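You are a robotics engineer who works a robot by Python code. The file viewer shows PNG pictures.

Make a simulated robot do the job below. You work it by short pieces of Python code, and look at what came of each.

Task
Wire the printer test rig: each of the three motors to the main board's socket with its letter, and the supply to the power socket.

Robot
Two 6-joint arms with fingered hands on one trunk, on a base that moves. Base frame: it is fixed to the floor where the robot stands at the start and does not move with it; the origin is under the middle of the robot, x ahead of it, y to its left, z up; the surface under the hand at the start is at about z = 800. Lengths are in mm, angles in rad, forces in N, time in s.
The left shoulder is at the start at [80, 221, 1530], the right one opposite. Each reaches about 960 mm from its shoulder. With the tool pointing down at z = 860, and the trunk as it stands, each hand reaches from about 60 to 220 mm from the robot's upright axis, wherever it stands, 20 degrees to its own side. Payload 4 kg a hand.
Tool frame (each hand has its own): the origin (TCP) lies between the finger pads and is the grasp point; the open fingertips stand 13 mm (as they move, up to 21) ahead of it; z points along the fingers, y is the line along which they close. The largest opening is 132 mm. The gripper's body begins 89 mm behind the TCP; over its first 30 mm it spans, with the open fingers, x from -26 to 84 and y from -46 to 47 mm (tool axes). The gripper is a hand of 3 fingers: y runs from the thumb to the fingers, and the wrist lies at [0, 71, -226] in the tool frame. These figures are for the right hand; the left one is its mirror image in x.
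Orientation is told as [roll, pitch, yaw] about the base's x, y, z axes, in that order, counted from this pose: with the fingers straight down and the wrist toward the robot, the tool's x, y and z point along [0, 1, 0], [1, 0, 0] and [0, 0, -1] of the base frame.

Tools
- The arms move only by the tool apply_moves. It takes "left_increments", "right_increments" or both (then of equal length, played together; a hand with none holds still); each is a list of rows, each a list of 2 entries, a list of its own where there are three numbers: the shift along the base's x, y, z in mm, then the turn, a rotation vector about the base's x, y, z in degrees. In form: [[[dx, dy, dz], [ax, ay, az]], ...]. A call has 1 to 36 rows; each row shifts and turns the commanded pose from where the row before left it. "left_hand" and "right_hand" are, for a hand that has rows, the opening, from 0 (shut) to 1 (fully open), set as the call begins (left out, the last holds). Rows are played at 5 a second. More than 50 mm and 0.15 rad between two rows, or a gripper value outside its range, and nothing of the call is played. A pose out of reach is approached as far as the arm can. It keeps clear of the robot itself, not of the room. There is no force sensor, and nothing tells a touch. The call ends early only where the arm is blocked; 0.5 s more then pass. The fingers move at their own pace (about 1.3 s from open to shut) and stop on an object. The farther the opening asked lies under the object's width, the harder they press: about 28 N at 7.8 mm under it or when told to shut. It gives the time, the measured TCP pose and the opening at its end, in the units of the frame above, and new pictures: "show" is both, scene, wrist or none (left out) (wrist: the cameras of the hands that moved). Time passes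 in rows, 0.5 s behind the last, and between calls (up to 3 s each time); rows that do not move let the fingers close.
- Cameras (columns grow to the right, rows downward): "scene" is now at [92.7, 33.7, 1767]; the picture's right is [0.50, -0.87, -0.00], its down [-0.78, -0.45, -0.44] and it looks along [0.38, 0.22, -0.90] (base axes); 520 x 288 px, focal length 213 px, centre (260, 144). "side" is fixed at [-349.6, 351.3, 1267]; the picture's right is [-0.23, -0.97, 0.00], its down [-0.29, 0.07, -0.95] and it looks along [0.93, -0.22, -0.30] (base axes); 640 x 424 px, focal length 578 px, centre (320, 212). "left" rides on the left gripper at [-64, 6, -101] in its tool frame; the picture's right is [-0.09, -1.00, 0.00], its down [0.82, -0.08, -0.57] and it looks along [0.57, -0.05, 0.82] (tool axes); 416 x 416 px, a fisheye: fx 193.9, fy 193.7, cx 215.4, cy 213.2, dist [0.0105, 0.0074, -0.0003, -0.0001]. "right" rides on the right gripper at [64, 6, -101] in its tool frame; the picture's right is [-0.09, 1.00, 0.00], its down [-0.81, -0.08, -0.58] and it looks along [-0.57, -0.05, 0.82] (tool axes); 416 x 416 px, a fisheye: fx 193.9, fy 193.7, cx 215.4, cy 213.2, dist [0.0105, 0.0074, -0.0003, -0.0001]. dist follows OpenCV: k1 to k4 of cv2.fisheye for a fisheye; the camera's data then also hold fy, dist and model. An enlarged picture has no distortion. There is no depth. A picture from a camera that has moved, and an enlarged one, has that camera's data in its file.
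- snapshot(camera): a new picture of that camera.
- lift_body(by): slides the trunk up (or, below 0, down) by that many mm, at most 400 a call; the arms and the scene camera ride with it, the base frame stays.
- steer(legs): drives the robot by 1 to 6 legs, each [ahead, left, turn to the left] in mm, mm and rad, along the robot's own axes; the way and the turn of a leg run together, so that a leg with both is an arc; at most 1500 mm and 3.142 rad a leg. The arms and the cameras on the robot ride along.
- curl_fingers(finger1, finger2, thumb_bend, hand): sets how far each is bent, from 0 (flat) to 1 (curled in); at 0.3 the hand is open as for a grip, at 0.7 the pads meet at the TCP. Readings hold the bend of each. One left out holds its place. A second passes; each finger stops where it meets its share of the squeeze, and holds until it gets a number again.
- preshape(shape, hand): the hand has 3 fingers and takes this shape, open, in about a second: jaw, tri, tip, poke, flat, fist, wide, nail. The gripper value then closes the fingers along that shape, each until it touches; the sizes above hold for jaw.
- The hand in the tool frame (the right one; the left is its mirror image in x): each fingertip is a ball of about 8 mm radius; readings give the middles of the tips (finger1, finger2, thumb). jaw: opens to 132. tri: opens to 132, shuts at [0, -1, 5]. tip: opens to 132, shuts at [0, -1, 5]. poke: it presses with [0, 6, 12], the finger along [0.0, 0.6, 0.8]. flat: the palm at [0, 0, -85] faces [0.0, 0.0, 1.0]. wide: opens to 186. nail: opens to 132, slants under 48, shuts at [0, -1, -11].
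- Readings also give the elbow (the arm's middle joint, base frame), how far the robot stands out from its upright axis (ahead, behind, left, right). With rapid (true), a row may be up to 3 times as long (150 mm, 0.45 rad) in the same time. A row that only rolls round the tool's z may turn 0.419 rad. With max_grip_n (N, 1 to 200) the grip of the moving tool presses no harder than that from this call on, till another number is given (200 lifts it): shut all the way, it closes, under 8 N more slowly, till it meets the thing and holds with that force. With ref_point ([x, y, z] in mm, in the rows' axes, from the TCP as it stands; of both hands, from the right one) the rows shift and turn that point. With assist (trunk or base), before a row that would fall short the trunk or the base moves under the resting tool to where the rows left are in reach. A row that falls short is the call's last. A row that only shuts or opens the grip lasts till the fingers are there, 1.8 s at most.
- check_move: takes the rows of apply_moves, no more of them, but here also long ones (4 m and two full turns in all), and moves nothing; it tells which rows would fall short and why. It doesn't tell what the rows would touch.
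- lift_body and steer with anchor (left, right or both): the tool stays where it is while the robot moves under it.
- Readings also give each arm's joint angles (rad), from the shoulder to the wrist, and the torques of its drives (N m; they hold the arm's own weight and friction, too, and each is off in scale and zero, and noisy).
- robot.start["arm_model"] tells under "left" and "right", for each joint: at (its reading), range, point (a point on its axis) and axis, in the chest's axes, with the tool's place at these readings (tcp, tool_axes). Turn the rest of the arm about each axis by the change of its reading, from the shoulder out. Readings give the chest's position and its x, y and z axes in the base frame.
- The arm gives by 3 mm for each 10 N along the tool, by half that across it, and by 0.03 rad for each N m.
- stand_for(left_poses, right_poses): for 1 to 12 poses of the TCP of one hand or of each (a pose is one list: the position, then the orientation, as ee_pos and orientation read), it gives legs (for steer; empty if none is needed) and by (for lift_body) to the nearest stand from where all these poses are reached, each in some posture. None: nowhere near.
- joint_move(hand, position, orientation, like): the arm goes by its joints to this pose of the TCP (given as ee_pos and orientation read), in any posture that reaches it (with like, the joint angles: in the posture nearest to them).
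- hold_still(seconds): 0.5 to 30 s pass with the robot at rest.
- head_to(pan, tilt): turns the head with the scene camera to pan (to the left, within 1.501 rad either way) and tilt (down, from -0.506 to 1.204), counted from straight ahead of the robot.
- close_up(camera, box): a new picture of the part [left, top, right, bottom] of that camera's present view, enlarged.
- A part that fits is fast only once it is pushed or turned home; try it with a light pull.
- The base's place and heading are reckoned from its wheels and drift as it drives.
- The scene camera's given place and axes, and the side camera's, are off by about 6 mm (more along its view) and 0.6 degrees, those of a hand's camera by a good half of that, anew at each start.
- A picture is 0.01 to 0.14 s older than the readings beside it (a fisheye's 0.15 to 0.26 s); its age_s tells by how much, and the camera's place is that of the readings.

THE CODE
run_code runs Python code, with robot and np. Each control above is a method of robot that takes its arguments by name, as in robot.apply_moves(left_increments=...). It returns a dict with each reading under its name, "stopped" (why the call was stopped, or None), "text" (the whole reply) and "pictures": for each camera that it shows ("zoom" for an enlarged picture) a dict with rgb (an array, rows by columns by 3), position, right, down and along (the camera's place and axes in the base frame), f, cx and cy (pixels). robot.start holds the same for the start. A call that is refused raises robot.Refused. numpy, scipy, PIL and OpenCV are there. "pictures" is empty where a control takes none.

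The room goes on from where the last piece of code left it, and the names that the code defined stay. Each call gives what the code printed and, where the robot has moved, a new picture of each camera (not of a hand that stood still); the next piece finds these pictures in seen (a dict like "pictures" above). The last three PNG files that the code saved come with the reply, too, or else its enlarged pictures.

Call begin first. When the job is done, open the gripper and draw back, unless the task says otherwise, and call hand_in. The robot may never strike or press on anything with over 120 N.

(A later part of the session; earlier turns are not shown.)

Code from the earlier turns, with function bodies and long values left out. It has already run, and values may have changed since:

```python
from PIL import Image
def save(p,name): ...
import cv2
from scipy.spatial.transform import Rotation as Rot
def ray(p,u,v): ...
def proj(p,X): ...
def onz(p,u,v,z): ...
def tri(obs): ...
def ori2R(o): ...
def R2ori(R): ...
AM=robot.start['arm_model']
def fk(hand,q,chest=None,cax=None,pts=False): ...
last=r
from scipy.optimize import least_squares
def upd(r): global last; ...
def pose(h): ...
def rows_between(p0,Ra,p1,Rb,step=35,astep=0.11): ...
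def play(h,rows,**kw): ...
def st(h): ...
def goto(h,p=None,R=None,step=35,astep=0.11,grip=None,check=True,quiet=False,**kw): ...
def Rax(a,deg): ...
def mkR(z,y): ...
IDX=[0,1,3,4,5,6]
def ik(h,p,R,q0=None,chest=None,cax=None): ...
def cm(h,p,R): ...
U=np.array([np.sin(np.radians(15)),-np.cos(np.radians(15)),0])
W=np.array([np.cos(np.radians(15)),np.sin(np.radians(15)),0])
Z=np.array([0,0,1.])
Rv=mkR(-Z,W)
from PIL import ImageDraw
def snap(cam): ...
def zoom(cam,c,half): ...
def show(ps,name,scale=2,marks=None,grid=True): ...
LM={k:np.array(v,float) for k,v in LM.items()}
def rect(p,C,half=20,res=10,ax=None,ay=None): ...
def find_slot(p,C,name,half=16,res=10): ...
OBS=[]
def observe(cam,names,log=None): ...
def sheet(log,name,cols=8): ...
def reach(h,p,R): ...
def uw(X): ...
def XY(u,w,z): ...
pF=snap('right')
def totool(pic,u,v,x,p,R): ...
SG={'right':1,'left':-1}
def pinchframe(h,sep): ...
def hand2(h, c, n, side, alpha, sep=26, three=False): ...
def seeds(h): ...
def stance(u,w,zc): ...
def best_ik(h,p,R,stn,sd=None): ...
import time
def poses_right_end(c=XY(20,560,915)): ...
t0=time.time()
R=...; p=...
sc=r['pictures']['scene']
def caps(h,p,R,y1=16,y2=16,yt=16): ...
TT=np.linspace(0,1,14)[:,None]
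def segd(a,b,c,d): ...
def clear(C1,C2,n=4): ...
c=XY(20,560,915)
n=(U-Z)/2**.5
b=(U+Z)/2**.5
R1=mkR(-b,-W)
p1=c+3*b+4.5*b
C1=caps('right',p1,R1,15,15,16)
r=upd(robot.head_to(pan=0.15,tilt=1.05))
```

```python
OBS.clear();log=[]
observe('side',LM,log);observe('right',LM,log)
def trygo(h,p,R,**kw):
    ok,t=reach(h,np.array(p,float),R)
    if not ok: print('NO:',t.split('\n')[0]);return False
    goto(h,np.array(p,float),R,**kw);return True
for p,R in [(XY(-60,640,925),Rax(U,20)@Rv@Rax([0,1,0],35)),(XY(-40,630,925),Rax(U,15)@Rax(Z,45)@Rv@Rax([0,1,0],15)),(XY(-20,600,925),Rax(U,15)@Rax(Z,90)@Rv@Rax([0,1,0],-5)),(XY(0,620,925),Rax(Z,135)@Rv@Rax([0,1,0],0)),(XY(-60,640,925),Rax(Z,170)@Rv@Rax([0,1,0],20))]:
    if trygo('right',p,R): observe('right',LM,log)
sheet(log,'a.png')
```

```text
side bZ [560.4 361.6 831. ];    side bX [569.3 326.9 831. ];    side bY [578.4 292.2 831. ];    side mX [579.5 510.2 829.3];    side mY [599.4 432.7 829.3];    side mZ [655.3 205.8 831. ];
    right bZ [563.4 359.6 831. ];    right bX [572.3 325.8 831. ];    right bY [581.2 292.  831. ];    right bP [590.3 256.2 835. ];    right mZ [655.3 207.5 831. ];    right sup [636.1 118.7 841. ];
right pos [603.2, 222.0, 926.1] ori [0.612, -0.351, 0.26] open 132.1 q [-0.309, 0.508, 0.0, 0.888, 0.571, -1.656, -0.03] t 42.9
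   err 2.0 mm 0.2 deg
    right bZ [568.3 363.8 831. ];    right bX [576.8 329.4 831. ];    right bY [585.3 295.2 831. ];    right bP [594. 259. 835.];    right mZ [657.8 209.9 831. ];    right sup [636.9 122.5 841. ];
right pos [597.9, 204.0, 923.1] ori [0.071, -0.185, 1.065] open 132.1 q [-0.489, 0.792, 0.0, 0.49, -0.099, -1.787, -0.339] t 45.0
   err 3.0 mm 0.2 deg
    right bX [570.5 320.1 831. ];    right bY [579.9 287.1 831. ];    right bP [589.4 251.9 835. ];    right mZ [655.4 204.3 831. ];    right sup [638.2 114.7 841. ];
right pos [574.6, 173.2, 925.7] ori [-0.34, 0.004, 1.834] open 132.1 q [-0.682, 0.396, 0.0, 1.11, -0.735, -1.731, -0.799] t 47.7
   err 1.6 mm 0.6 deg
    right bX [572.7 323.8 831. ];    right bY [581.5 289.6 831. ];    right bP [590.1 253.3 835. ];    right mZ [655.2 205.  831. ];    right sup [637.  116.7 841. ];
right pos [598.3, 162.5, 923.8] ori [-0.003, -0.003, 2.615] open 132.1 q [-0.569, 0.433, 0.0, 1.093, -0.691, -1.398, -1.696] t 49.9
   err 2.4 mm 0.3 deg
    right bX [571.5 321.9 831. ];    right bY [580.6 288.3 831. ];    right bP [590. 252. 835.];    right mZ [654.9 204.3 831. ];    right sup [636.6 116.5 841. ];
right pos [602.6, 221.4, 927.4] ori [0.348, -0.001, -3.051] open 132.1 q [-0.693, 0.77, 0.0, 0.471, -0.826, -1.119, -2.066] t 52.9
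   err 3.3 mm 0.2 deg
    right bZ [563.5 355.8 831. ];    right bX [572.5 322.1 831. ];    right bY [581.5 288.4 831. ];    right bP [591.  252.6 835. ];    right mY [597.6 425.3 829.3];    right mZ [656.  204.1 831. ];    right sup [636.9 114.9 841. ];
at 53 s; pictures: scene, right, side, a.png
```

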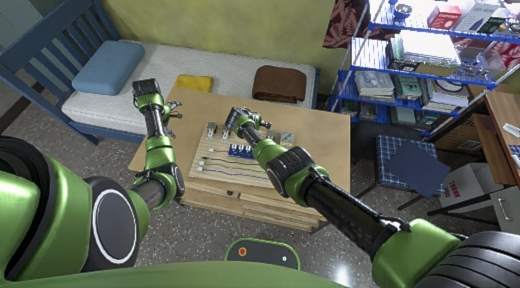

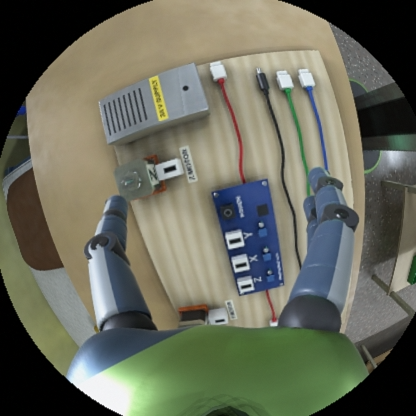

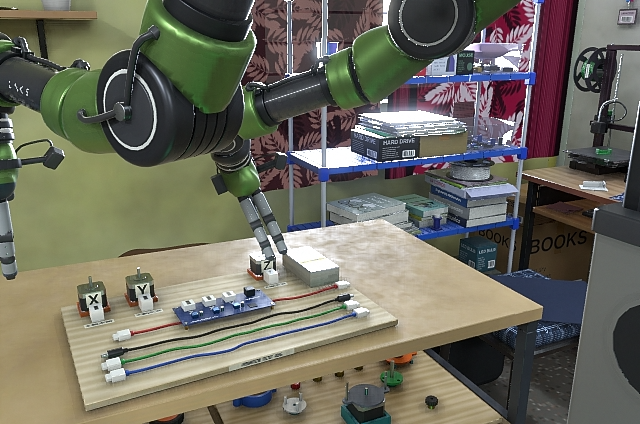

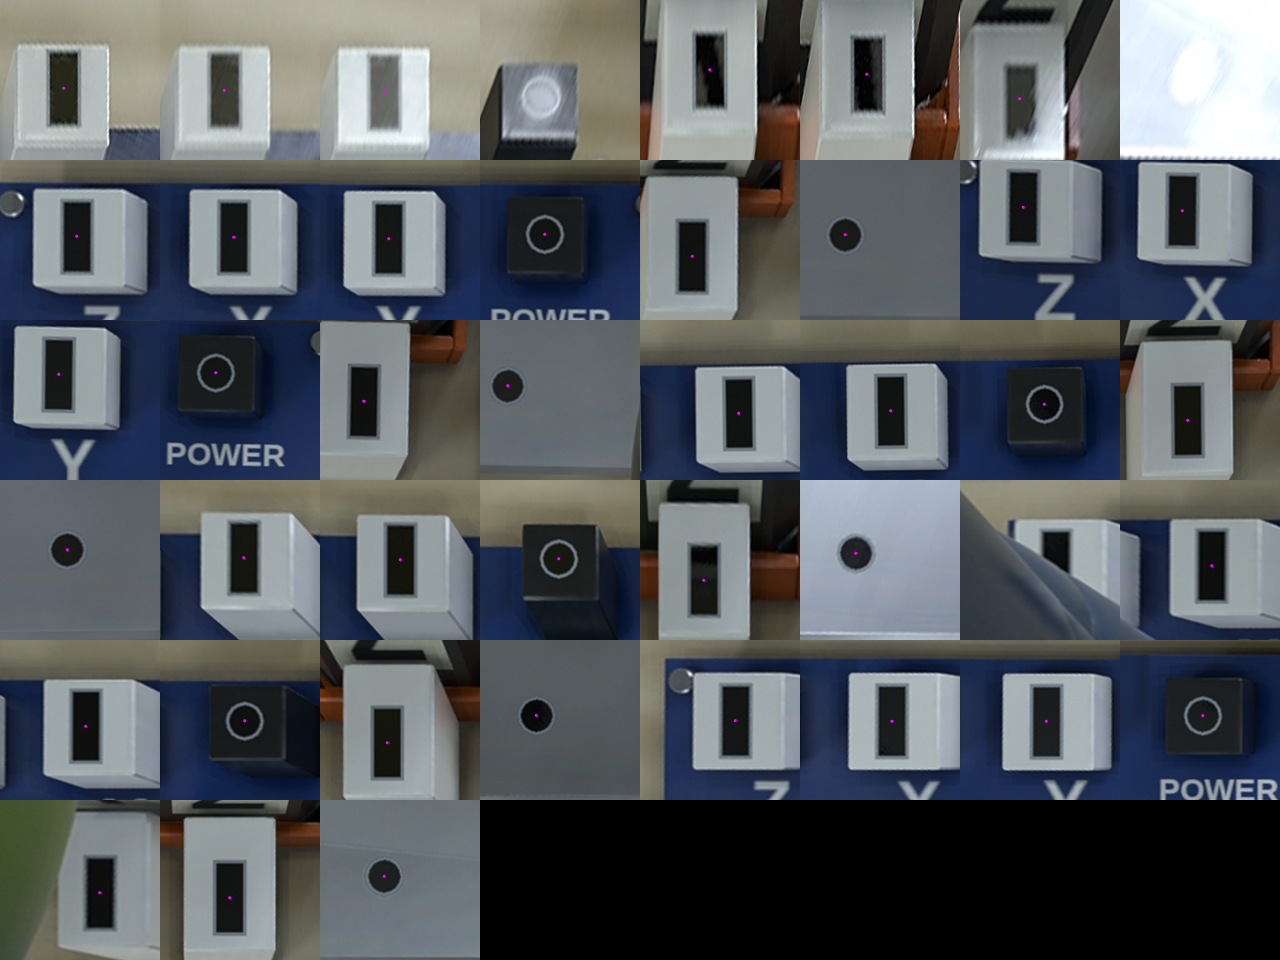

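```python
log=[]
if trygo('right',XY(40,570,930),Rax(Z,175)@Rv@Rax([0,1,0],25)): observe('right',LM,log)
trygo('right',XY(170,520,950),Rax(Z,175)@Rv@Rax([0,1,0],10))
for p,R in [(XY(-300,660,950),Rax(U,25)@Rv@Rax([0,1,0],-30)),(XY(-230,650,930),Rax(U,20)@Rv@Rax([0,1,0],-20)),(XY(-190,630,925),Rax(U,15)@Rax(Z,-45)@Rv@Rax([0,1,0],-15)),(XY(-260,640,930),Rax(U,20)@Rax(Z,-90)@Rv),(XY(-120,620,920),Rax(U,25)@Rax(Z,-90)@Rv),(XY(-130,640,925),Rax(U,15)@Rax(Z,-130)@Rv),(XY(-140,620,915),Rax(U,20)@Rax(Z,-60)@Rv)]:
    if trygo('left',p,R): observe('left',LM,log)
sheet(log,'a.png')
```

```text
right pos [563.3, 107.0, 929.9] ori [0.431, 0.002, -2.972] open 132.1 q [-0.654, 0.3, 0.0, 1.244, -0.777, -1.297, -2.424] t 54.3
   err 3.0 mm 0.4 deg
    right bY [580.1 281.  831. ];    right bP [589.3 245.1 835. ];    right mZ [653.7 197.5 831. ];    right sup [635.  110.2 841. ];
right pos [545.5, -27.8, 948.7] ori [0.182, -0.001, -2.965] open 132.1 q [-0.344, -0.086, 0.0, 1.822, -0.447, -1.162, -2.716] t 56.4
   err 2.4 mm 0.4 deg
left pos [561.0, 460.6, 950.3] ori [-0.521, -0.439, 0.266] open 132.0 q [0.379, 0.532, 0.0, 0.955, 0.262, -1.92, -0.634] t 58.0
   err 1.2 mm 0.4 deg
    left bZ [562.5 354.8 831. ];    left bX [572.  319.8 831. ];    left mX [577.  503.5 829.3];    left mY [598.1 425.5 829.3];
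left pos [567.2, 391.7, 929.1] ori [-0.355, -0.35, 0.262] open 132.0 q [0.197, 0.433, 0.0, 1.1, 0.204, -1.944, -0.349] t 59.2
   err 1.9 mm 0.3 deg
    left bZ [561.7 359.4 831. ];    left bX [571.5 324.8 831. ];    left bY [581.1 290.3 831. ];    left mX [574.6 509.3 829.3];    left mY [596.2 431.  829.3];
left pos [559.5, 344.7, 925.6] ori [-0.073, -0.184, -0.543] open 132.0 q [-0.045, 0.457, 0.0, 1.082, -0.328, -1.941, -0.853] t 62.3
   err 2.0 mm 0.1 deg
    left bZ [560.8 359.1 831. ];    left bX [570.1 324.5 831. ];    left bY [579.7 289.7 831. ];    left bP [589.2 253.5 835. ];    left mX [574.9 509.  829.3];    left mY [596.1 430.8 829.3];
left pos [551.8, 416.6, 931.3] ori [0.347, 0.0, -1.304] open 132.0 q [-0.033, 0.168, 0.0, 1.447, -0.726, -1.363, -1.347] t 64.4
   err 1.6 mm 0.3 deg
    left bZ [558.8 363.8 831. ];    left bX [566.9 329.3 831. ];    left mX [579.5 512.8 829.3];    left mY [597.7 433.5 829.3];
left pos [567.0, 277.0, 918.6] ori [0.433, 0.001, -1.313] open 132.0 q [-0.361, 0.138, 0.0, 1.429, -0.801, -1.485, -1.019] t 66.0
   err 1.7 mm 0.3 deg
    left bZ [559.9 352.8 831. ];    left bX [569.2 318.5 831. ];    left bY [578.5 284.3 831. ];    left bP [587.6 248.2 835. ];    left mY [595.7 424.2 829.3];    left mZ [655.3 198.7 831. ];
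left pos [584.7, 292.5, 925.2] ori [0.207, 0.166, -1.987] open 132.0 q [-0.295, 0.145, 0.0, 1.442, -0.787, -1.134, -1.723] t 67.9
   err 1.3 mm 0.3 deg
    left bZ [560.2 359.9 831. ];    left bX [569.3 325.4 831. ];    left bY [578.3 290.8 831. ];    left bP [587.4 254.6 835. ];    left mZ [654.8 203.8 831. ];
left pos [561.4, 295.5, 914.6] ori [0.304, -0.165, -0.815] open 132.0 q [-0.272, 0.251, 0.0, 1.323, -0.571, -1.763, -0.733] t 70.9
   err 1.3 mm 0.4 deg
    left bZ [558.5 357.1 831. ];    left bX [568.9 322.9 831. ];    left bY [579.3 288.8 831. ];    left bP [589.7 252.3 835. ];    left mY [592.1 430.1 829.3];    left mZ [659.3 204.3 831. ];
at 71 s; pictures: scene, right, left, side, a.png
```

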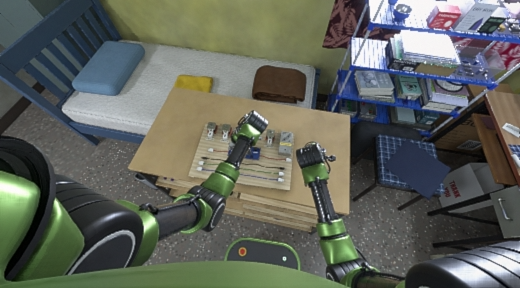

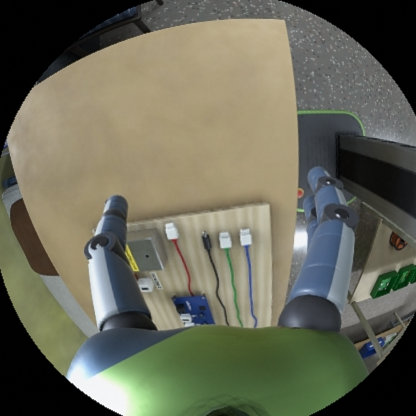

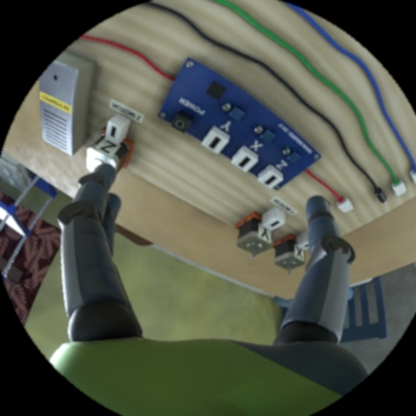

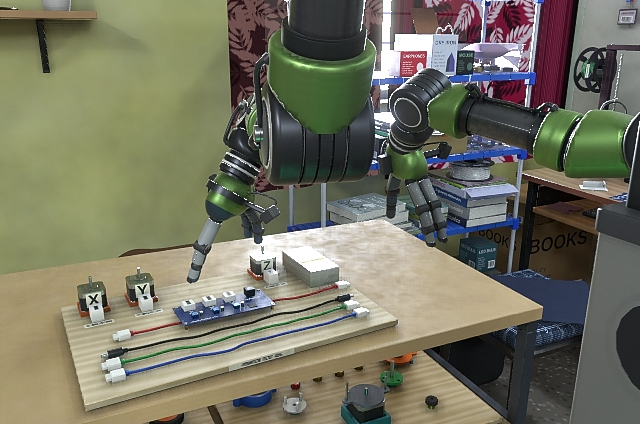

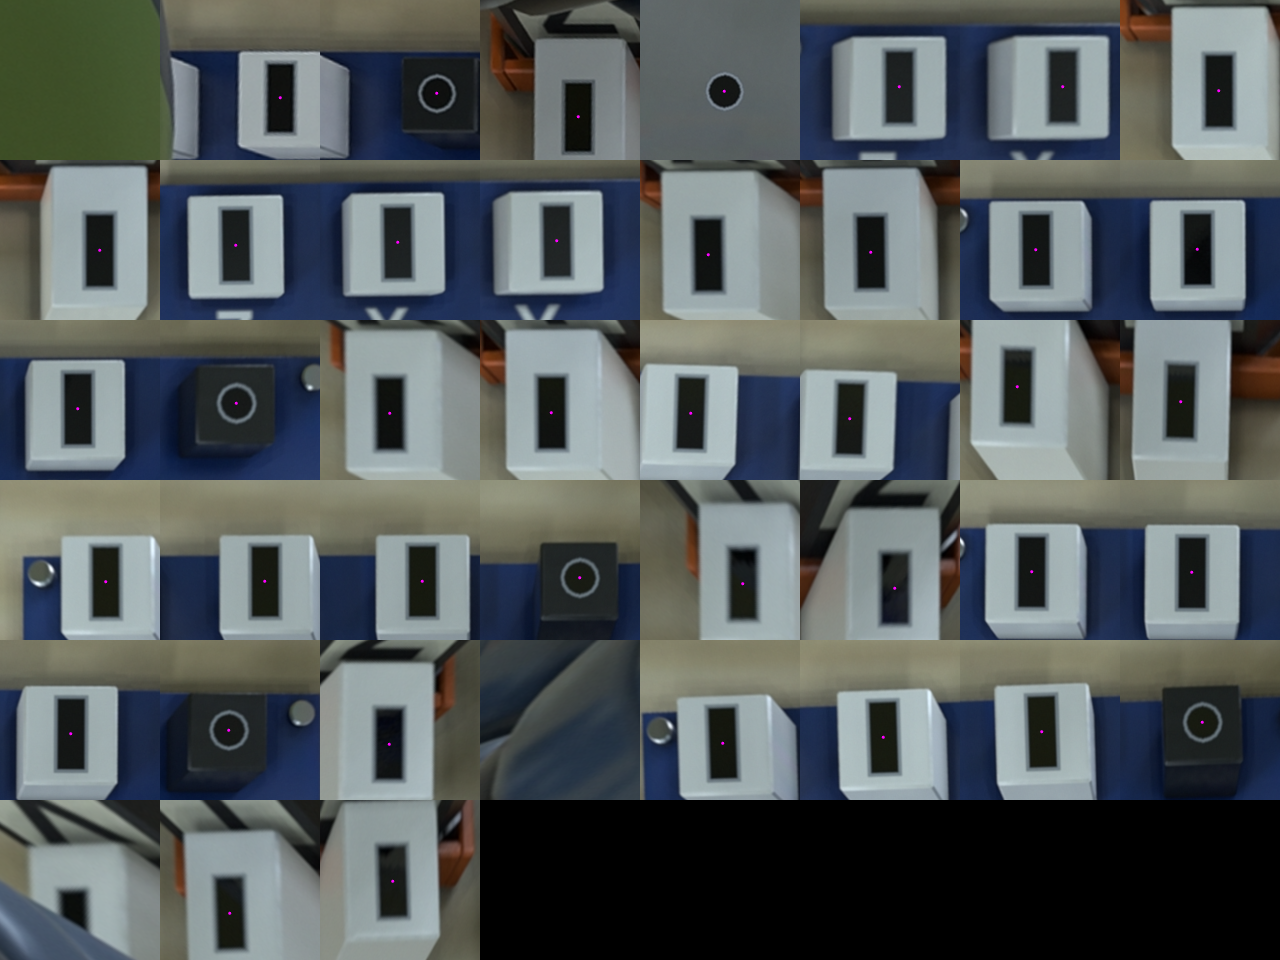

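```python
names=list(LM)
def BA(OBS,verbose=True):
    cams=['right','left','side']
    def unpack(x): return {n:x[3*i:3*i+3] for i,n in enumerate(names)},{c:x[24+6*i:30+6*i] for i,c in enumerate(cams)}
    def res(x,raw=False):
        L,Cc=unpack(x);out=[]
        for o in OBS:
            c=Cc[o['cam']];pos=o['pos']+o['Rc']@c[:3];d=o['Rc']@Rot.from_rotvec(c[3:]/100).apply(o['d'])
            v=L[o['name']]-pos;out.append(v-d*(v@d))
        if raw:return np.array(out)
        pr=np.r_[np.concatenate([np.r_[Cc[c][:3]/(3.5 if c!='side' else 6),Cc[c][3:]/(0.6 if c!='side' else 1)] for c in cams])]*0.7
        return np.r_[np.ravel(out),pr]
    s=least_squares(res,np.r_[np.concatenate([LM[n] for n in names]),np.zeros(18)],loss='soft_l1')
    L,Cc=unpack(s.x);rr=res(s.x,True)
    if verbose:
        for n in names: print(n,uw(L[n]))
        print(Cc)
        for t in sorted(set((o['t'],o['cam']) for o in OBS)):
            m=np.array([(o['t'],o['cam'])==t for o in OBS]);print(t,rr[m].mean(0).round(1),rr[m].std(0).round(1))
    return L,Cc
L,Cc=BA(OBS)
st('left')
for i in range(3):
    upd(robot.hold_still(seconds=0.5));st('left')
for d in([2,0,0],[2,0,0],[0,0,0],[-1,0,0],[0,1,0],[0,1,0],[0,0,1]):
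    upd(robot.apply_moves(left_increments=[[d,[0,0,0]]]));a=last['left_ee_pos'];upd(robot.hold_still(seconds=0.5));print(d,a,last['left_ee_pos'],last['left_orientation'],last['chest position'])
```

```text
bZ [-203.259  635.011  832.758]
bX [-167.173  635.098  832.088]
bY [-131.205  635.4    832.167]
bP [-93.119 635.436 835.748]
mX [-341.566  685.283  836.671]
mY [-262.326  686.285  834.171]
mZ [-27.721 687.781 833.123]
sup [ 55.478 646.354 844.022]
{'right': array([ 2.97 ,  3.041, -8.928, -0.155, -1.404, -1.441]), 'left': array([ 0.39 ,  2.149, -1.777, -0.339,  0.004,  0.34 ]), 'side': array([0.374, 2.803, 1.463, 0.35 , 0.094, 0.64 ])}
(41.7, 'right') [-0.1 -0.2 -0. ] [0.2 0.3 0.1]
(41.7, 'side') [0. 0. 0.] [0.3 0.1 0.6]
(42.9, 'right') [-2.3 -1.9 -0.6] [1.2 0.2 0.7]
(45.0, 'right') [0.7 2.6 0.2] [0.8 0.4 1.3]
(47.7, 'right') [0.3 0.1 0.2] [0.2 0.3 0.2]
(49.9, 'right') [-0.2 -0.5 -0.2] [0.1 0.3 0.2]
(52.9, 'right') [-0.8 -0.8 -0.3] [0.3 0.5 0.2]
(54.3, 'right') [0.7 0.2 0.3] [0.2 0.1 0.1]
(58.0, 'left') [ 0.5  2.9 -0.5] [0.4 0.1 0.8]
(59.2, 'left') [ 1.1 -0.7  0.1] [0.3 0.2 0.1]
(62.3, 'left') [-0.1 -0.4 -0. ] [0.2 0.3 0.2]
(64.4, 'left') [-0.1 -2.8 -0.3] [1.2 0.8 1.7]
(66.0, 'left') [-0.7  4.9  1.3] [1.1 0.6 1. ]
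(67.9, 'left') [ 0.   0.7 -0.1] [0.7 0.5 0.1]
(70.9, 'left') [0.6 0.2 0.3] [1.4 0.5 0.8]
left pos [561.4, 295.5, 914.6] ori [0.304, -0.165, -0.815] open 132.0 q [-0.272, 0.251, 0.0, 1.323, -0.571, -1.763, -0.733] t 70.9
left pos [561.4, 295.5, 914.5] ori [0.304, -0.165, -0.815] open 132.0 q [-0.272, 0.251, 0.0, 1.321, -0.571, -1.763, -0.733] t 71.4
left pos [561.4, 295.5, 914.5] ori [0.304, -0.165, -0.815] open 132.0 q [-0.272, 0.251, 0.0, 1.321, -0.571, -1.763, -0.733] t 71.9
left pos [561.4, 295.5, 914.5] ori [0.304, -0.165, -0.815] open 132.0 q [-0.272, 0.251, 0.0, 1.321, -0.571, -1.763, -0.733] t 72.4
[2, 0, 0] [563.8, 295.6, 914.4] [564.7, 294.8, 913.0] [0.304, -0.165, -0.815] [45.9, -8.7, 1530.3]
[2, 0, 0] [566.1, 294.3, 913.3] [566.3, 294.4, 913.5] [0.304, -0.165, -0.815] [45.9, -8.7, 1530.3]
[0, 0, 0] [566.4, 294.4, 913.5] [566.4, 294.4, 913.5] [0.304, -0.165, -0.815] [46.0, -8.7, 1530.3]
[-1, 0, 0] [565.7, 293.9, 913.8] [564.8, 294.7, 913.6] [0.304, -0.165, -0.815] [46.0, -8.7, 1530.3]
[0, 1, 0] [565.7, 296.4, 914.6] [565.8, 296.6, 914.7] [0.304, -0.165, -0.815] [46.0, -8.7, 1530.3]
[0, 1, 0] [566.3, 298.6, 913.1] [566.2, 298.5, 913.0] [0.304, -0.165, -0.815] [46.0, -8.7, 1530.3]
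[0, 0, 1] [566.2, 298.5, 913.0] [566.3, 298.3, 913.3] [0.304, -0.165, -0.815] [46.0, -8.7, 1530.3]
at 80 s; pictures: scene, left, side
```

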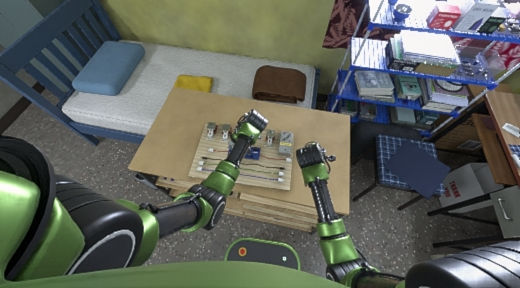

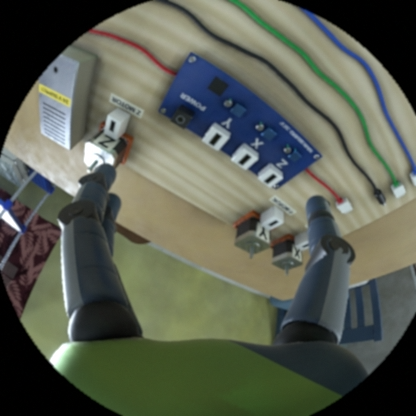

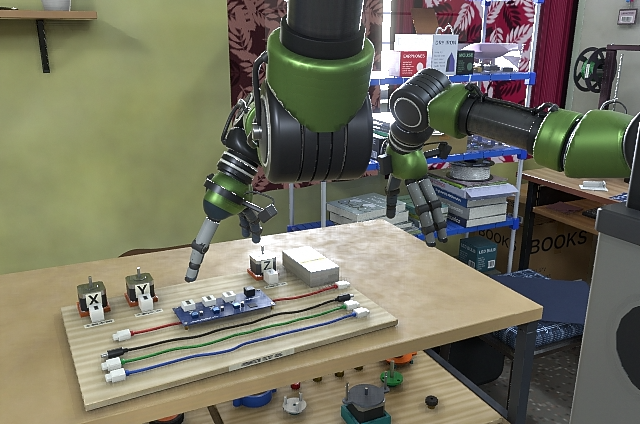

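```python
CMD={h:list(pose(h)) for h in('left','right')}
def play(h,rows,settle=True,**kw):
    for i in range(0,len(rows),36):
        r=upd(robot.apply_moves(**{h+'_increments':rows[i:i+36]},**kw))
        for d,a in rows[i:i+36]:
            CMD[h][0]=CMD[h][0]+np.array(d);CMD[h][1]=Rot.from_rotvec(np.radians(a)).as_matrix()@CMD[h][1]
        if r.get('stopped'):
            break
    stp=r.get('stopped')
    if settle or stp: r=upd(robot.hold_still(seconds=0.5))
    if stp: CMD[h]=list(pose(h))
    return stp
def goto(h,p=None,R=None,step=30,astep=0.11,grip=None,quiet=False,**kw):
    p0,Ra=CMD[h]
    if p is None:p=p0
    if R is None:R=Ra
    rows=rows_between(p0,Ra,p,R,step,astep)
    if grip is not None: kw[h+'_hand']=grip
    stp=play(h,rows,**kw)
    p1,Rb=pose(h)
    e=p1-p;ea=np.degrees(Rot.from_matrix(Rb@R.T).as_rotvec())
    if not quiet or np.linalg.norm(e)>3: print(h,'at uw',uw(p1).round(1),'err',uw(e).round(1),ea.round(1),'q',np.array(last[h+'_joint angles']).round(2),'open',last[h+'_opening'])
    return stp
OBS[:]=[o for o in OBS if o['cam']=='side']
log=[]
import io,contextlib
def qobs(h):
    with contextlib.redirect_stdout(io.StringIO()): observe(h,LM,log)
qobs('left')
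for p,R in [(XY(-130,640,925),Rax(U,15)@Rax(Z,-130)@Rv),(XY(-120,600,900),Rax(U,25)@Rax(Z,-90)@Rv),(XY(-30,630,925),Rax(U,25)@Rax(Z,-90)@Rv),(XY(-260,640,930),Rax(U,20)@Rax(Z,-90)@Rv),(XY(-190,630,925),Rax(U,15)@Rax(Z,-45)@Rv@Rax([0,1,0],-15)),(XY(-230,650,930),Rax(U,20)@Rv@Rax([0,1,0],-20)),(XY(-300,660,950),Rax(U,25)@Rv@Rax([0,1,0],-30))]:
    if trygo('left',p,R): qobs('left')
trygo('left',XY(-380,600,960),Rax(U,25)@Rax(Z,-45)@Rv)
for p,R in [(XY(0,600,925),Rax(Z,175)@Rv@Rax([0,1,0],20)),(XY(-120,630,915),Rax(Z,170)@Rv@Rax([0,1,0],10)),(XY(-20,620,925),Rax(Z,135)@Rv),(XY(-100,600,905),Rax(U,20)@Rax(Z,90)@Rv),(XY(-60,630,925),Rax(U,15)@Rax(Z,45)@Rv@Rax([0,1,0],15)),(XY(-60,640,925),Rax(U,20)@Rv@Rax([0,1,0],35)),(XY(0,620,925),Rax(U,20)@Rax(Z,90)@Rv),(XY(40,580,925),Rax(Z,175)@Rv@Rax([0,1,0],25))]:
    if trygo('right',p,R): qobs('right')
L,Cc=BA(OBS)
```

```text
left at uw [-128.2  638.4  926.3] err [ 1.8 -1.6  1.3] [-0.1 -0.  -0.1] q [-0.3   0.14  0.    1.45 -0.78 -1.14 -1.73] open 132.0
left at uw [-118.8  598.2  902. ] err [ 1.2 -1.8  2. ] [-0.2  0.1 -0.1] q [-0.39  0.09  0.    1.44 -0.8  -1.48 -0.97] open 132.0
left at uw [-27.5 628.2 926.6] err [ 2.5 -1.8  1.6] [-0.1  0.  -0. ] q [-0.54  0.27  0.    1.27 -0.8  -1.6  -0.88] open 132.0
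left at uw [-259.4  639.8  931.8] err [ 0.6 -0.2  1.8] [-0.4 -0.2  0. ] q [-0.03  0.16  0.    1.46 -0.72 -1.36 -1.35] open 132.0
left at uw [-187.2  629.3  926.9] err [ 2.8 -0.7  1.9] [ 0.  -0.1  0.1] q [-0.04  0.45  0.    1.09 -0.33 -1.95 -0.85] open 132.0
left at uw [-229.7  648.9  931.9] err [ 0.3 -1.1  1.9] [-0.1  0.   0.1] q [ 0.19  0.43  0.    1.1   0.2  -1.95 -0.34] open 132.0
left at uw [-296.6  660.   952.2] err [3.4 0.  2.2] [ 0.  -0.3  0. ] q [ 0.38  0.53  0.    0.96  0.26 -1.92 -0.64] open 132.0
left at uw [-377.7  598.7  961.9] err [ 2.3 -1.3  1.9] [-0.1 -0.1 -0.1] q [ 0.28  0.18  0.    1.57 -0.48 -1.68 -1.03] open 132.0
right at uw [ -0.9 598.1 924.8] err [-0.9 -1.9 -0.2] [ 0.2 -0.3 -0.2] q [-0.66  0.41  0.    1.08 -0.74 -1.22 -2.35] open 132.1
right at uw [-121.1  630.1  913.7] err [-1.1  0.1 -1.3] [0.1 0.1 0. ] q [-0.74  0.88  0.    0.25 -0.82 -0.95 -1.85] open 132.1
right at uw [-21.4 619.9 924. ] err [-1.4 -0.1 -1. ] [ 0.   0.  -0.1] q [-0.6   0.48  0.    1.02 -0.7  -1.4  -1.66] open 132.1
right at uw [-100.1  599.6  903.9] err [-0.1 -0.4 -1.1] [-0.3  0.  -0.1] q [-0.79  0.65  0.    0.63 -0.69 -1.63 -0.56] open 132.1
right at uw [-59.  629.9 925.4] err [ 1.  -0.1  0.4] [-0.2 -0.1 -0. ] q [-0.52  0.9   0.    0.27 -0.09 -1.69 -0.3 ] open 132.1
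right at uw [-57.7 639.5 925.2] err [ 2.3 -0.5  0.2] [-0.   0.1  0.1] q [-0.31  0.51  0.    0.89  0.57 -1.66 -0.03] open 132.1
right at uw [ -0.6 618.5 924.8] err [-0.6 -1.5 -0.2] [-0.1  0.2 -0.2] q [-0.63  0.41  0.    1.09 -0.74 -1.7  -0.83] open 132.1
right at uw [ 41.2 580.3 925.4] err [1.2 0.3 0.4] [ 0.1 -0.2  0.1] q [-0.65  0.32  0.    1.19 -0.78 -1.27 -2.42] open 132.1
bZ [-203.897  634.925  832.669]
bX [-167.839  635.153  832.66 ]
bY [-131.758  635.151  832.705]
bP [-93.884 635.387 835.633]
mX [-343.201  686.49   832.778]
mY [-263.231  686.677  832.742]
mZ [-28.338 687.384 832.876]
sup [ 54.498 644.718 844.991]
{'right': array([ 1.353,  0.615, -8.065, -0.731, -0.443, -0.925]), 'left': array([ 0.345,  3.143, -0.806,  0.324,  0.462,  0.065]), 'side': array([ 0.158, -0.811, -1.363,  0.178, -0.022, -0.342])}
(41.7, 'side') [-0.  0.  0.] [0.  0.1 0.1]
(79.8, 'left') [0.4 0.2 0.2] [0.3 0.3 0.3]
(83.3, 'left') [-0.1  0.1 -0.1] [0.1 0.1 0.1]
(85.6, 'left') [0.  0.3 0.2] [0.1 0.1 0.1]
(87.5, 'left') [-0.6 -0.3 -0.4] [0.1 0.1 0. ]
(90.2, 'left') [-0.  -0.   0.1] [0.1 0.2 0.1]
(92.9, 'left') [-0.2 -0.2 -0.1] [0.2 0.1 0. ]
(95.6, 'left') [0.3 0.6 0. ] [0.1 0.2 0.1]
(97.9, 'left') [-0.2 -0.2 -0. ] [0.1 0.  0.1]
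(103.3, 'right') [-0.5  0.1 -0. ] [0.1 0.1 0. ]
(105.5, 'right') [-0.2 -0.4 -0.1] [0.  0.1 0.1]
(107.6, 'right') [ 0.5 -0.2  0. ] [0.1 0.1 0.1]
(111.2, 'right') [-0.1 -0.7 -0.4] [0.1 0.4 0.1]
(113.9, 'right') [-0.2  0.3 -0.1] [0.  0.2 0.2]
(116.6, 'right') [ 0.3 -0.1  0.1] [0.1 0.2 0.1]
(120.9, 'right') [0.6 0.1 0.5] [0.1 0.1 0. ]
(125.0, 'right') [0.1 0.4 0.2] [0.1 0.1 0. ]
at 125 s; pictures: scene, right, left, side, 385_zoom.png, 386_zoom.png, 387_zoom.png
```

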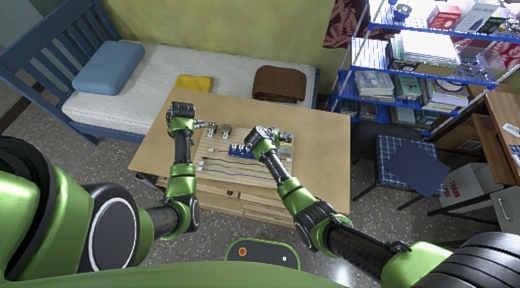

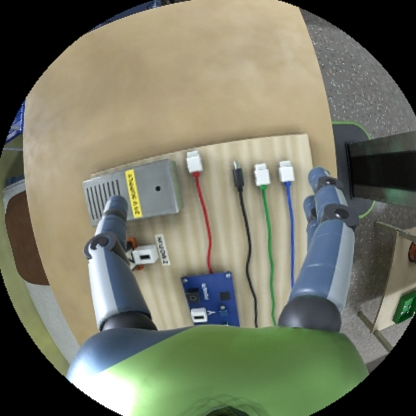

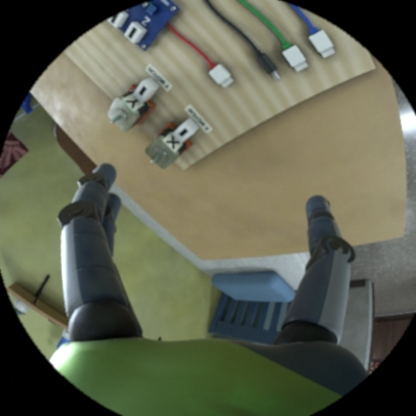

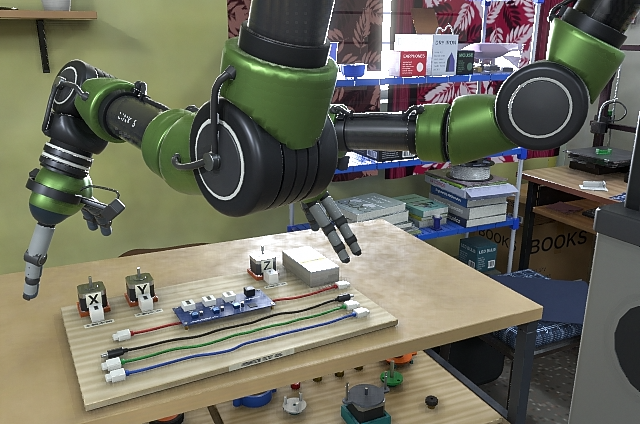

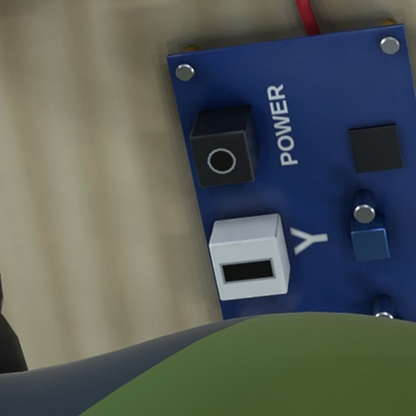

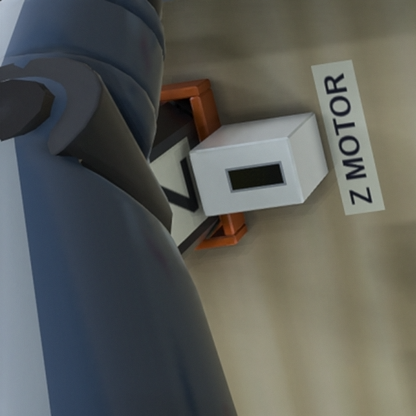

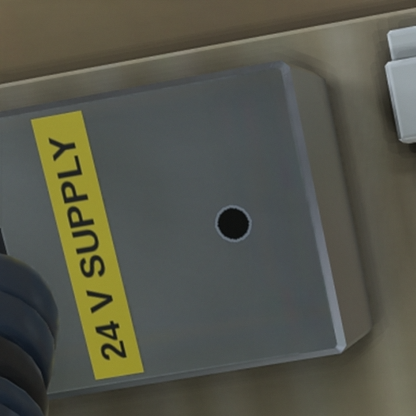

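```python
LM={k:v.copy() for k,v in L.items()};CAL={k:v.copy() for k,v in Cc.items()}
CMD['left'][0]=CMD['left'][0]+XY(1.8,-1.2,1.9);CMD['right'][0]=CMD['right'][0]+XY(0.2,-0.5,-0.3)
def fix(p,cam):
    if cam not in CAL or p.get('fixed'): return p
    p=dict(p);c=CAL[cam];Rc=np.array([p['right'],p['down'],p['along']]).T
    u_,_,vt=np.linalg.svd(Rc);Rc=u_@vt
    p['position']=p['position']+Rc@c[:3];Rn=Rc@Rot.from_rotvec(c[3:]/100).as_matrix()
    p['right'],p['down'],p['along']=Rn.T;p['fixed']=True;p['cam']=cam
    return p
_zoom=zoom
def snap(cam): return fix(robot.snapshot(camera=cam)['pictures'][cam],cam)
def zoom(cam,c,half): return fix(_zoom(cam,c,half),cam)
def look(cam,X,mm=25):
    p=snap(cam);c=proj(p,X);d=np.linalg.norm(np.array(X)-p['position'])
    half=max(mm*p['f']/d,35 if cam in('left','right') else (53 if cam=='side' else 43))
    return zoom(cam,c,half)
def top(p,C,half=30,res=12,tick=10):
    im,g=rect(p,C,half,res);im=Image.fromarray(im);d=ImageDraw.Draw(im);u0,w0,_=uw(C);n=im.width
    for t in range(int(np.ceil((u0-half)/tick)*tick),int(u0+half),tick):
        x=(t-u0)*res+(n-1)/2;d.line([(x,0),(x,8)],fill=(255,255,0));d.text((x+2,8),str(t),fill=(255,255,0))
        for s in range(int(np.ceil((w0-half)/tick)*tick),int(w0+half),tick):
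            y=-(s-w0)*res+(n-1)/2;d.line([(x-2,y),(x+2,y)],fill=(255,0,255));d.line([(x,y-2),(x,y+2)],fill=(255,0,255))
    for s in range(int(np.ceil((w0-half)/tick)*tick),int(w0+half),tick):
        y=-(s-w0)*res+(n-1)/2;d.text((2,y-5),str(s),fill=(255,255,0))
    return im
def cat(ims,name):
    out=Image.new('RGB',(sum(i.width for i in ims),max(i.height for i in ims)));x=0
    for i in ims: out.paste(i,(x,0));x+=i.width
    out.save(name)
goto('right',XY(45,515,870),mkR(-Z,-W)@Rax([0,1,0],30))
zb=look('right',XY(48,510,820),35)
top(zb,XY(48,510,822.7),35,14).save('a.png')
sb=look('side',XY(48,510,820))
show(sb,'b.png',2);print(uw(zb['position']))
```

```text
right at uw [ 45.7 514.3 871.1] err [ 0.7 -0.7  1.1] [-0.2 -0.4  0.2] q [-0.76  0.21  0.    1.17 -0.88 -1.24 -2.33] open 132.1
[ 50.545 505.417 998.907]
at 127 s; pictures: scene, right, side, a.png, b.png
```

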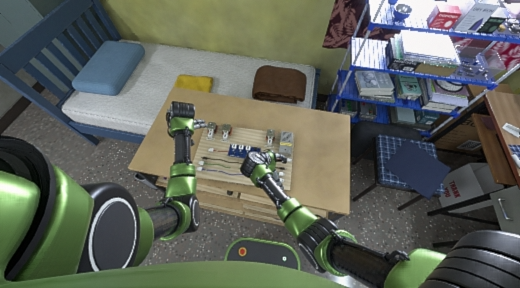

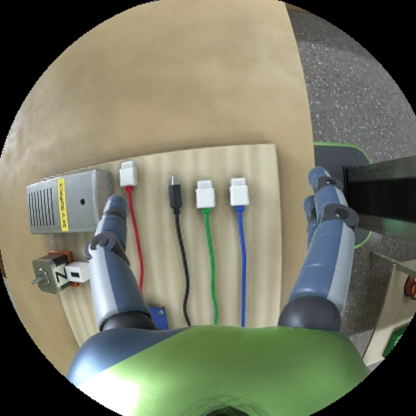

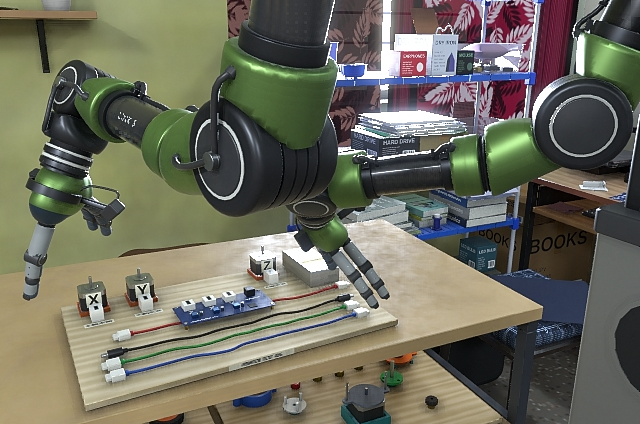

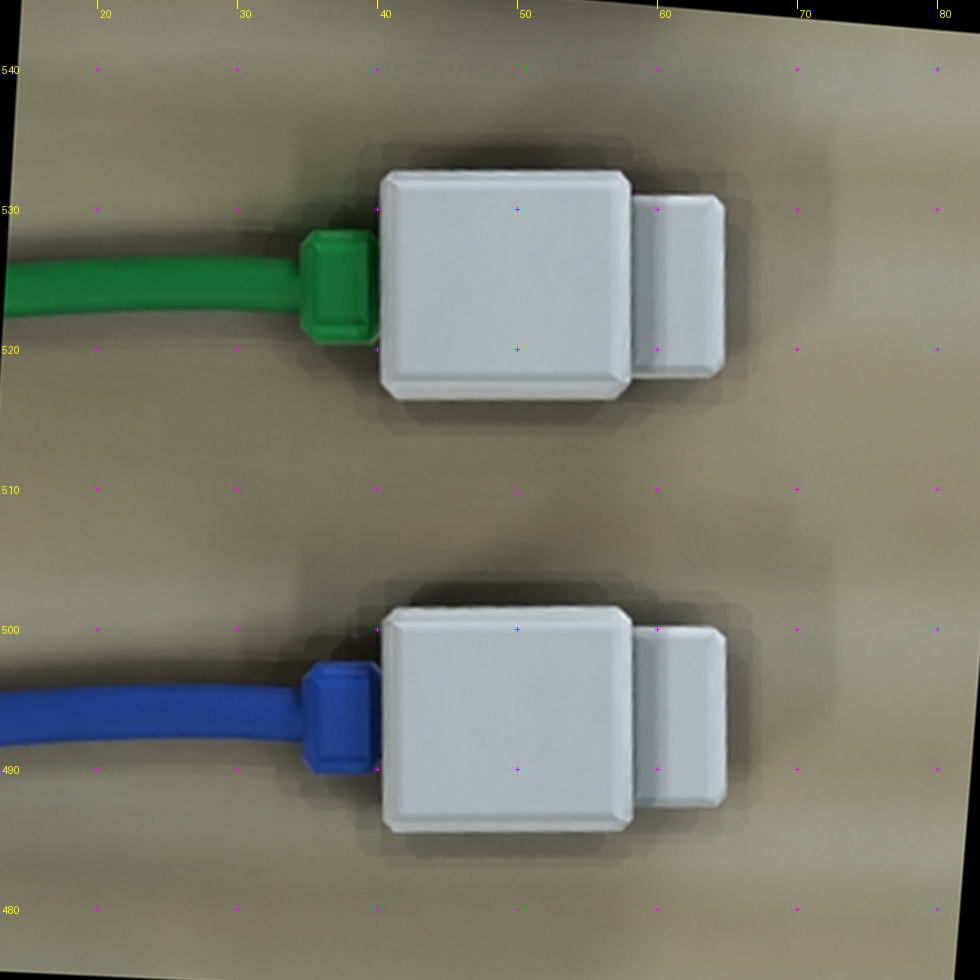

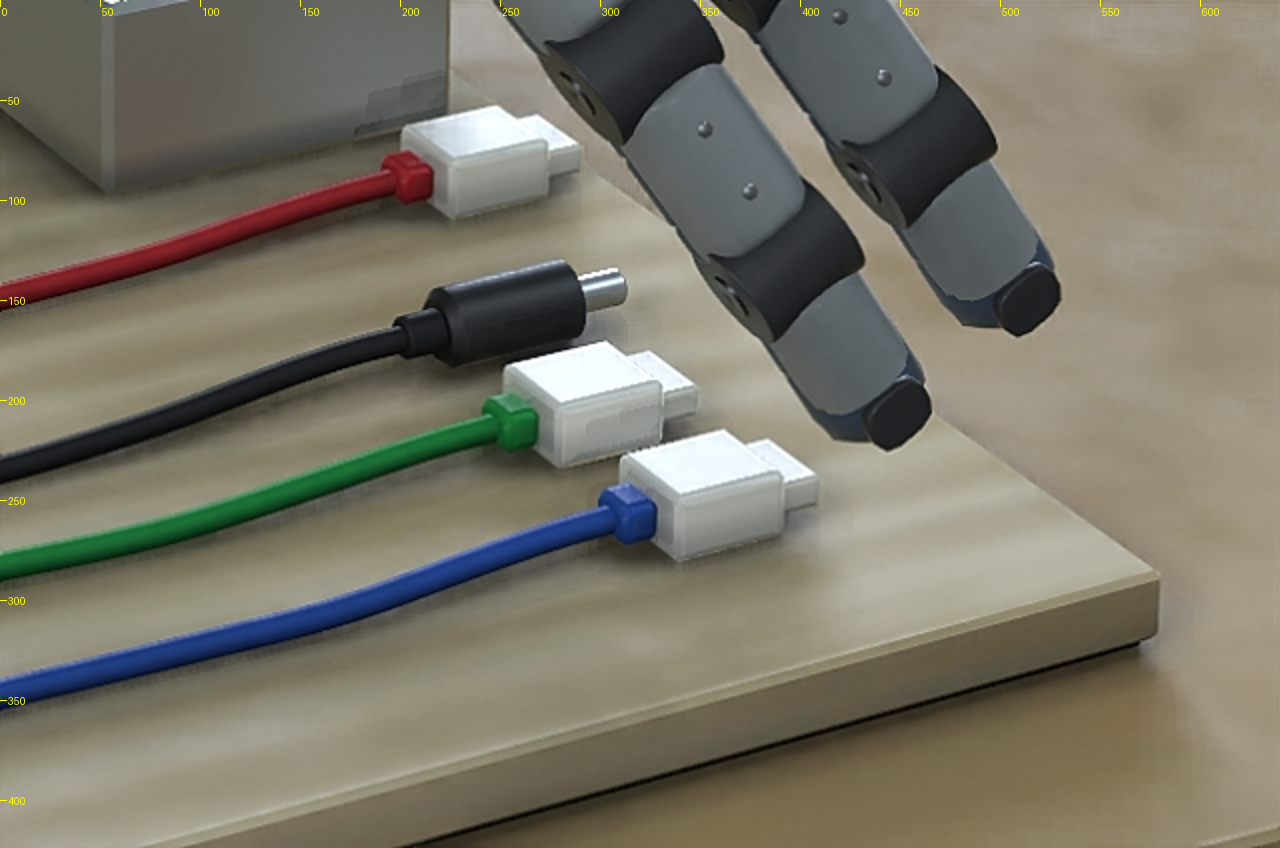

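```python
from scipy.ndimage import map_coordinates
import itertools
def cbox(x0,x1,hy,hz,ch):
    V=[]
    for sx,sy,sz in itertools.product((-1,1),repeat=3):
        c=np.array([(x0+x1)/2+sx*(x1-x0)/2,sy*hy,sz*hz]);s=np.array([sx,sy,sz])
        for k in range(3):
            o=np.full(3,ch);o[k]=0;V.append(c-s*o)
    return np.array(V)
def cyl(prof,n=32):
    a=np.linspace(0,2*np.pi,n,endpoint=False)
    return np.array([[x,r*np.cos(t),r*np.sin(t)] for x,r in prof for t in a])
# plug frame: x nose, y width, z thickness; origin body centre
def white(th=11,nl=7,nt=5): return [cbox(-9,9,8,th/2,1.0),cbox(8.2,9+nl,6.5,nt/2,0.7),cbox(-15,-8.5,4,3.6,1.0)]
MW=white()
def projN(p,X):
    d=X-p['position'];c=d@p['along']
    return np.stack([p['cx']+p['f']*(d@p['right'])/c,p['cy']+p['f']*(d@p['down'])/c],-1)
def samples(p,M,c,R,occ=None,sp=4):
    hulls=[];out=[]
    for V in M:
        q=projN(p,c+V@R.T);idx=cv2.convexHull(q.astype(np.float32),returnPoints=False)[:,0];hulls.append((q,idx))
    dep=[np.linalg.norm(c+R@V.mean(0)-p['position']) for V in M]
    camx=(R.T@(p['position']-c))[0]
    for k,(V,(q,idx)) in enumerate(zip(M,hulls)):
        cen=q[idx].mean(0)
        for i,j in zip(idx,np.roll(idx,-1)):
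            Ln=np.linalg.norm(q[j]-q[i])
            if Ln<1.5: continue
            nn=np.array([q[j][1]-q[i][1],q[i][0]-q[j][0]])/Ln
            if nn@(q[i]-cen)<0: nn=-nn
            m=max(1,int(Ln/sp))
            for t in (np.arange(m)+.5)/m:
                X=V[i]*(1-t)+V[j]*t;pt=q[i]*(1-t)+q[j]*t
                if any(l!=k and cv2.pointPolygonTest(hulls[l][0][hulls[l][1]].astype(np.float32),tuple(map(float,pt)),True)>-2 for l in range(len(M))): continue
                out.append((X,nn))
    X=np.array([o[0] for o in out]);N=np.array([o[1] for o in out])
    if occ:
        Xw=c+X@R.T;keep=np.ones(len(X),bool);o=p['position']
        for _,a,b,rr in occ:
            for A in a+TT*(b-a):
                v=Xw-o;Lv=np.linalg.norm(v,axis=1);v=v/Lv[:,None];t=v@(A-o)
                keep&=~((np.linalg.norm(A-o-v*t[:,None],axis=1)<rr+1.5)&(t<Lv+2)&(t>25))
        X,N=X[keep],N[keep]
    return X,N
def fitplug(views,c,R,M=None,occ=None,rng=(14,9,5,3,3),prior=(3,8),free=None):
    M=M or MW;c=np.array(c,float);c0,Rr0=c.copy(),R.copy()
    ims=[cv2.GaussianBlur(p['rgb'].astype(np.float32),(0,0),1.0) for p in views]
    for k in rng:
        data=[]
        for p,im in zip(views,ims):
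            X,N=samples(p,M,c,R,occ)
            if len(X)<3: continue
            q=projN(p,c+X@R.T);s=np.arange(-k-1,k+1.01,.5)
            pts=q[:,None]+s[None,:,None]*N[:,None]
            v=np.stack([map_coordinates(im[...,ch],[pts[...,1],pts[...,0]],order=1,mode='nearest') for ch in range(3)],-1)
            dv=v[:,2:]-v[:,:-2];g=np.linalg.norm(dv,axis=2)+2*np.linalg.norm(dv-dv.mean(2,keepdims=True),axis=2);ss=s[1:-1]
            j=np.argmax(g*np.exp(-.5*(ss/(k*1.2))**2),1);gm=g[np.arange(len(j)),j]
            ok=(gm>5)&(q[:,0]>2)&(q[:,1]>2)&(q[:,0]<im.shape[1]-3)&(q[:,1]<im.shape[0]-3)
            data.append((p,X[ok],N[ok],(q+ss[j][:,None]*N)[ok]))
        def f(x):
            Rn=Rot.from_rotvec(x[3:]).as_matrix()@R;cn=c+x[:3]
            rr=[((projN(p,cn+X@Rn.T)-T)*N).sum(1) for p,X,N,T in data]
            return np.r_[np.concatenate(rr),(cn-c0)/prior[0],np.degrees(Rot.from_matrix(Rn@Rr0.T).as_rotvec())/prior[1]]
        s_=least_squares(f,np.zeros(6),loss='cauchy',f_scale=max(1,k/4),x_scale=[1,1,1,.05,.05,.05])
        c=c+s_.x[:3];R=Rot.from_rotvec(s_.x[3:]).as_matrix()@R
    rs=np.abs(s_.fun[:-6])
    return c,R,(len(rs),round(float(np.median(rs)),2),round(float((rs<1.2).mean()),2))
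def overlay(p,c=None,R=None,M=None,scale=2,crop=None,pts=None,polys=None):
    M=M or MW
    im=Image.fromarray(p['rgb']);im=im.resize((int(im.width*scale),int(im.height*scale)),Image.BICUBIC);d=ImageDraw.Draw(im)
    if c is not None:
        for V in M:
            q=(projN(p,c+V@R.T)+.5)*scale;hq=cv2.convexHull(q.astype(np.float32))[:,0]
            d.line([tuple(x) for x in hq]+[tuple(hq[0])],fill=(255,0,255))
    for X in (pts if pts is not None else []):
        u,v=(proj(p,X)+.5)*scale;d.ellipse([u-2,v-2,u+2,v+2],outline=(255,255,0))
    for Q in (polys or []):
        q=[tuple((proj(p,X)+.5)*scale) for X in Q];d.line(q+q[:1],fill=(0,255,255))
    if crop is not None:
        u,v=proj(p,crop[0])*scale;hh=crop[1];im=im.crop((int(u-hh),int(v-hh),int(u+hh),int(v+hh)))
    return im
def pdesc(c,R): return 'c %s n %s a %s b %s'%(uw(c).round(1),uw(R[:,0]).round(3),uw(R[:,1]).round(3),uw(R[:,2]).round(3))
Rp0=np.array([U,W,Z]).T
for th in(10,11,12):
    c,R,qf=fitplug([zb,sb],XY(49.3,493.6,818),Rp0,white(th));print(th,pdesc(c,R),qf)
c,R,qf=fitplug([zb,sb],XY(49.3,493.6,818),Rp0)
cat([overlay(zb,c,R,scale=3,crop=(c,330)),overlay(sb,c,R,scale=4,crop=(c,330))],'a.png')
```

```text
10 c [ 49.2 493.4 816.5] n [1.    0.005 0.001] a [-0.005  1.     0.002] b [-0.001 -0.002  1.   ] (189, 0.44, 0.85)
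11 c [ 49.2 493.4 816.3] n [ 1.     0.005 -0.017] a [-0.005  1.    -0.005] b [0.017 0.005 1.   ] (192, 0.5, 0.82)
12 c [ 49.2 493.4 815.9] n [ 1.     0.005 -0.006] a [-0.005  1.    -0.006] b [0.006 0.006 1.   ] (190, 0.45, 0.84)
at 127 s; pictures: a.png
```

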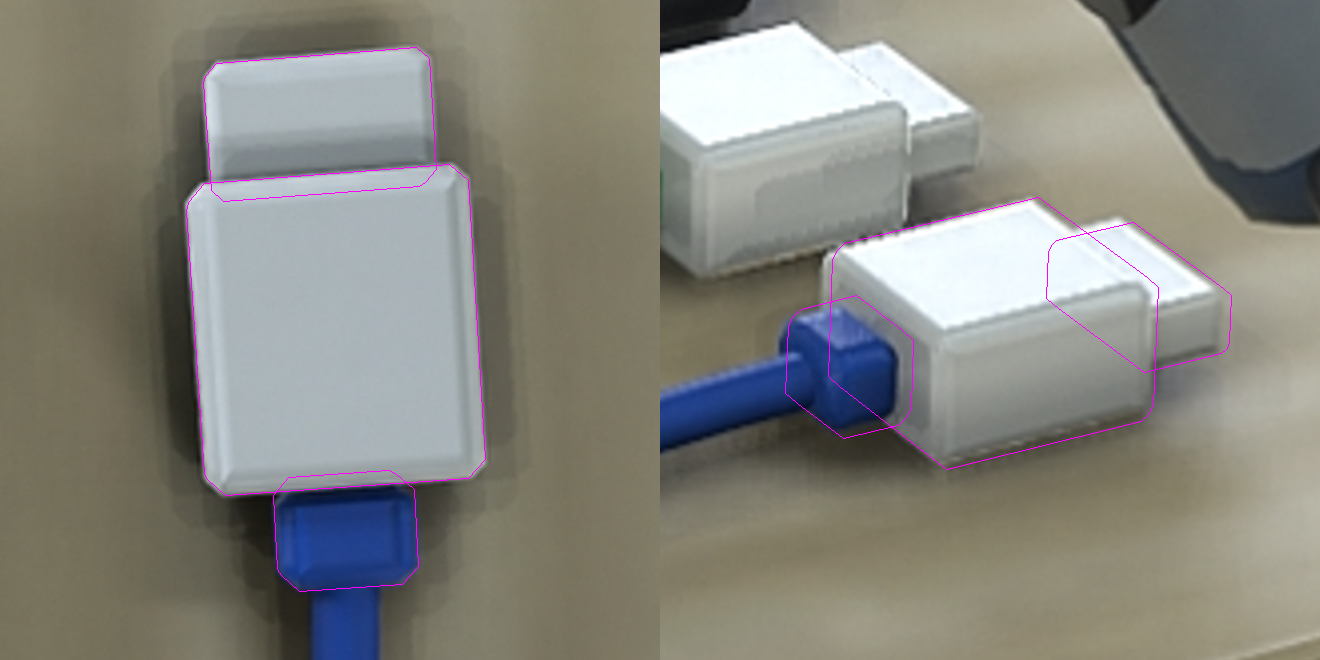

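```python
def white(th=10,nl=7,nt=5): return [cbox(-9,9,8,th/2,1.0),cbox(8.2,9+nl,6.5,nt/2,0.7),cbox(-15,-8.5,4,3.0,1.0)]
MW=white()
RA=mkR(-Z,-W)
goto('right',XY(49.2,488.5,870),RA,grip=26/132)
goto('right',XY(49.2,488.5,838),RA)
def tips(h):
    p,R=pose(h);return np.array([p+R@np.array(t) for t in last[h+'_fingertips']])
def mycaps(h):
    t=last[h+'_fingertips'];return caps(h,*pose(h),t[0][1],t[1][1],-t[2][1])
print([uw(t).round(1) for t in tips('right')])
z1=look('right',XY(49,495,820),32);z2=look('side',XY(49,495,825))
cat([overlay(z1,c,R,scale=2,pts=tips('right')),overlay(z2,c,R,scale=2,pts=tips('right'),crop=(c,400))],'a.png')
```

```text
right at uw [ 48.5 487.5 870.8] err [-0.7 -1.   0.8] [ 0.1 -0.2 -0. ] q [-0.57 -0.08  0.    1.59 -0.45 -0.95 -2.41] open 26.3
right at uw [ 48.4 489.1 837.8] err [-0.8  0.6 -0.2] [ 0.1 -0.2 -0. ] q [-0.57 -0.05  0.    1.47 -0.48 -0.86 -2.35] open 26.4
[array([ 60.1, 467.2, 832.9]), array([ 36.1, 468.6, 832.7]), array([ 48.1, 511.3, 833.7])]
at 131 s; pictures: scene, right, side, a.png
```

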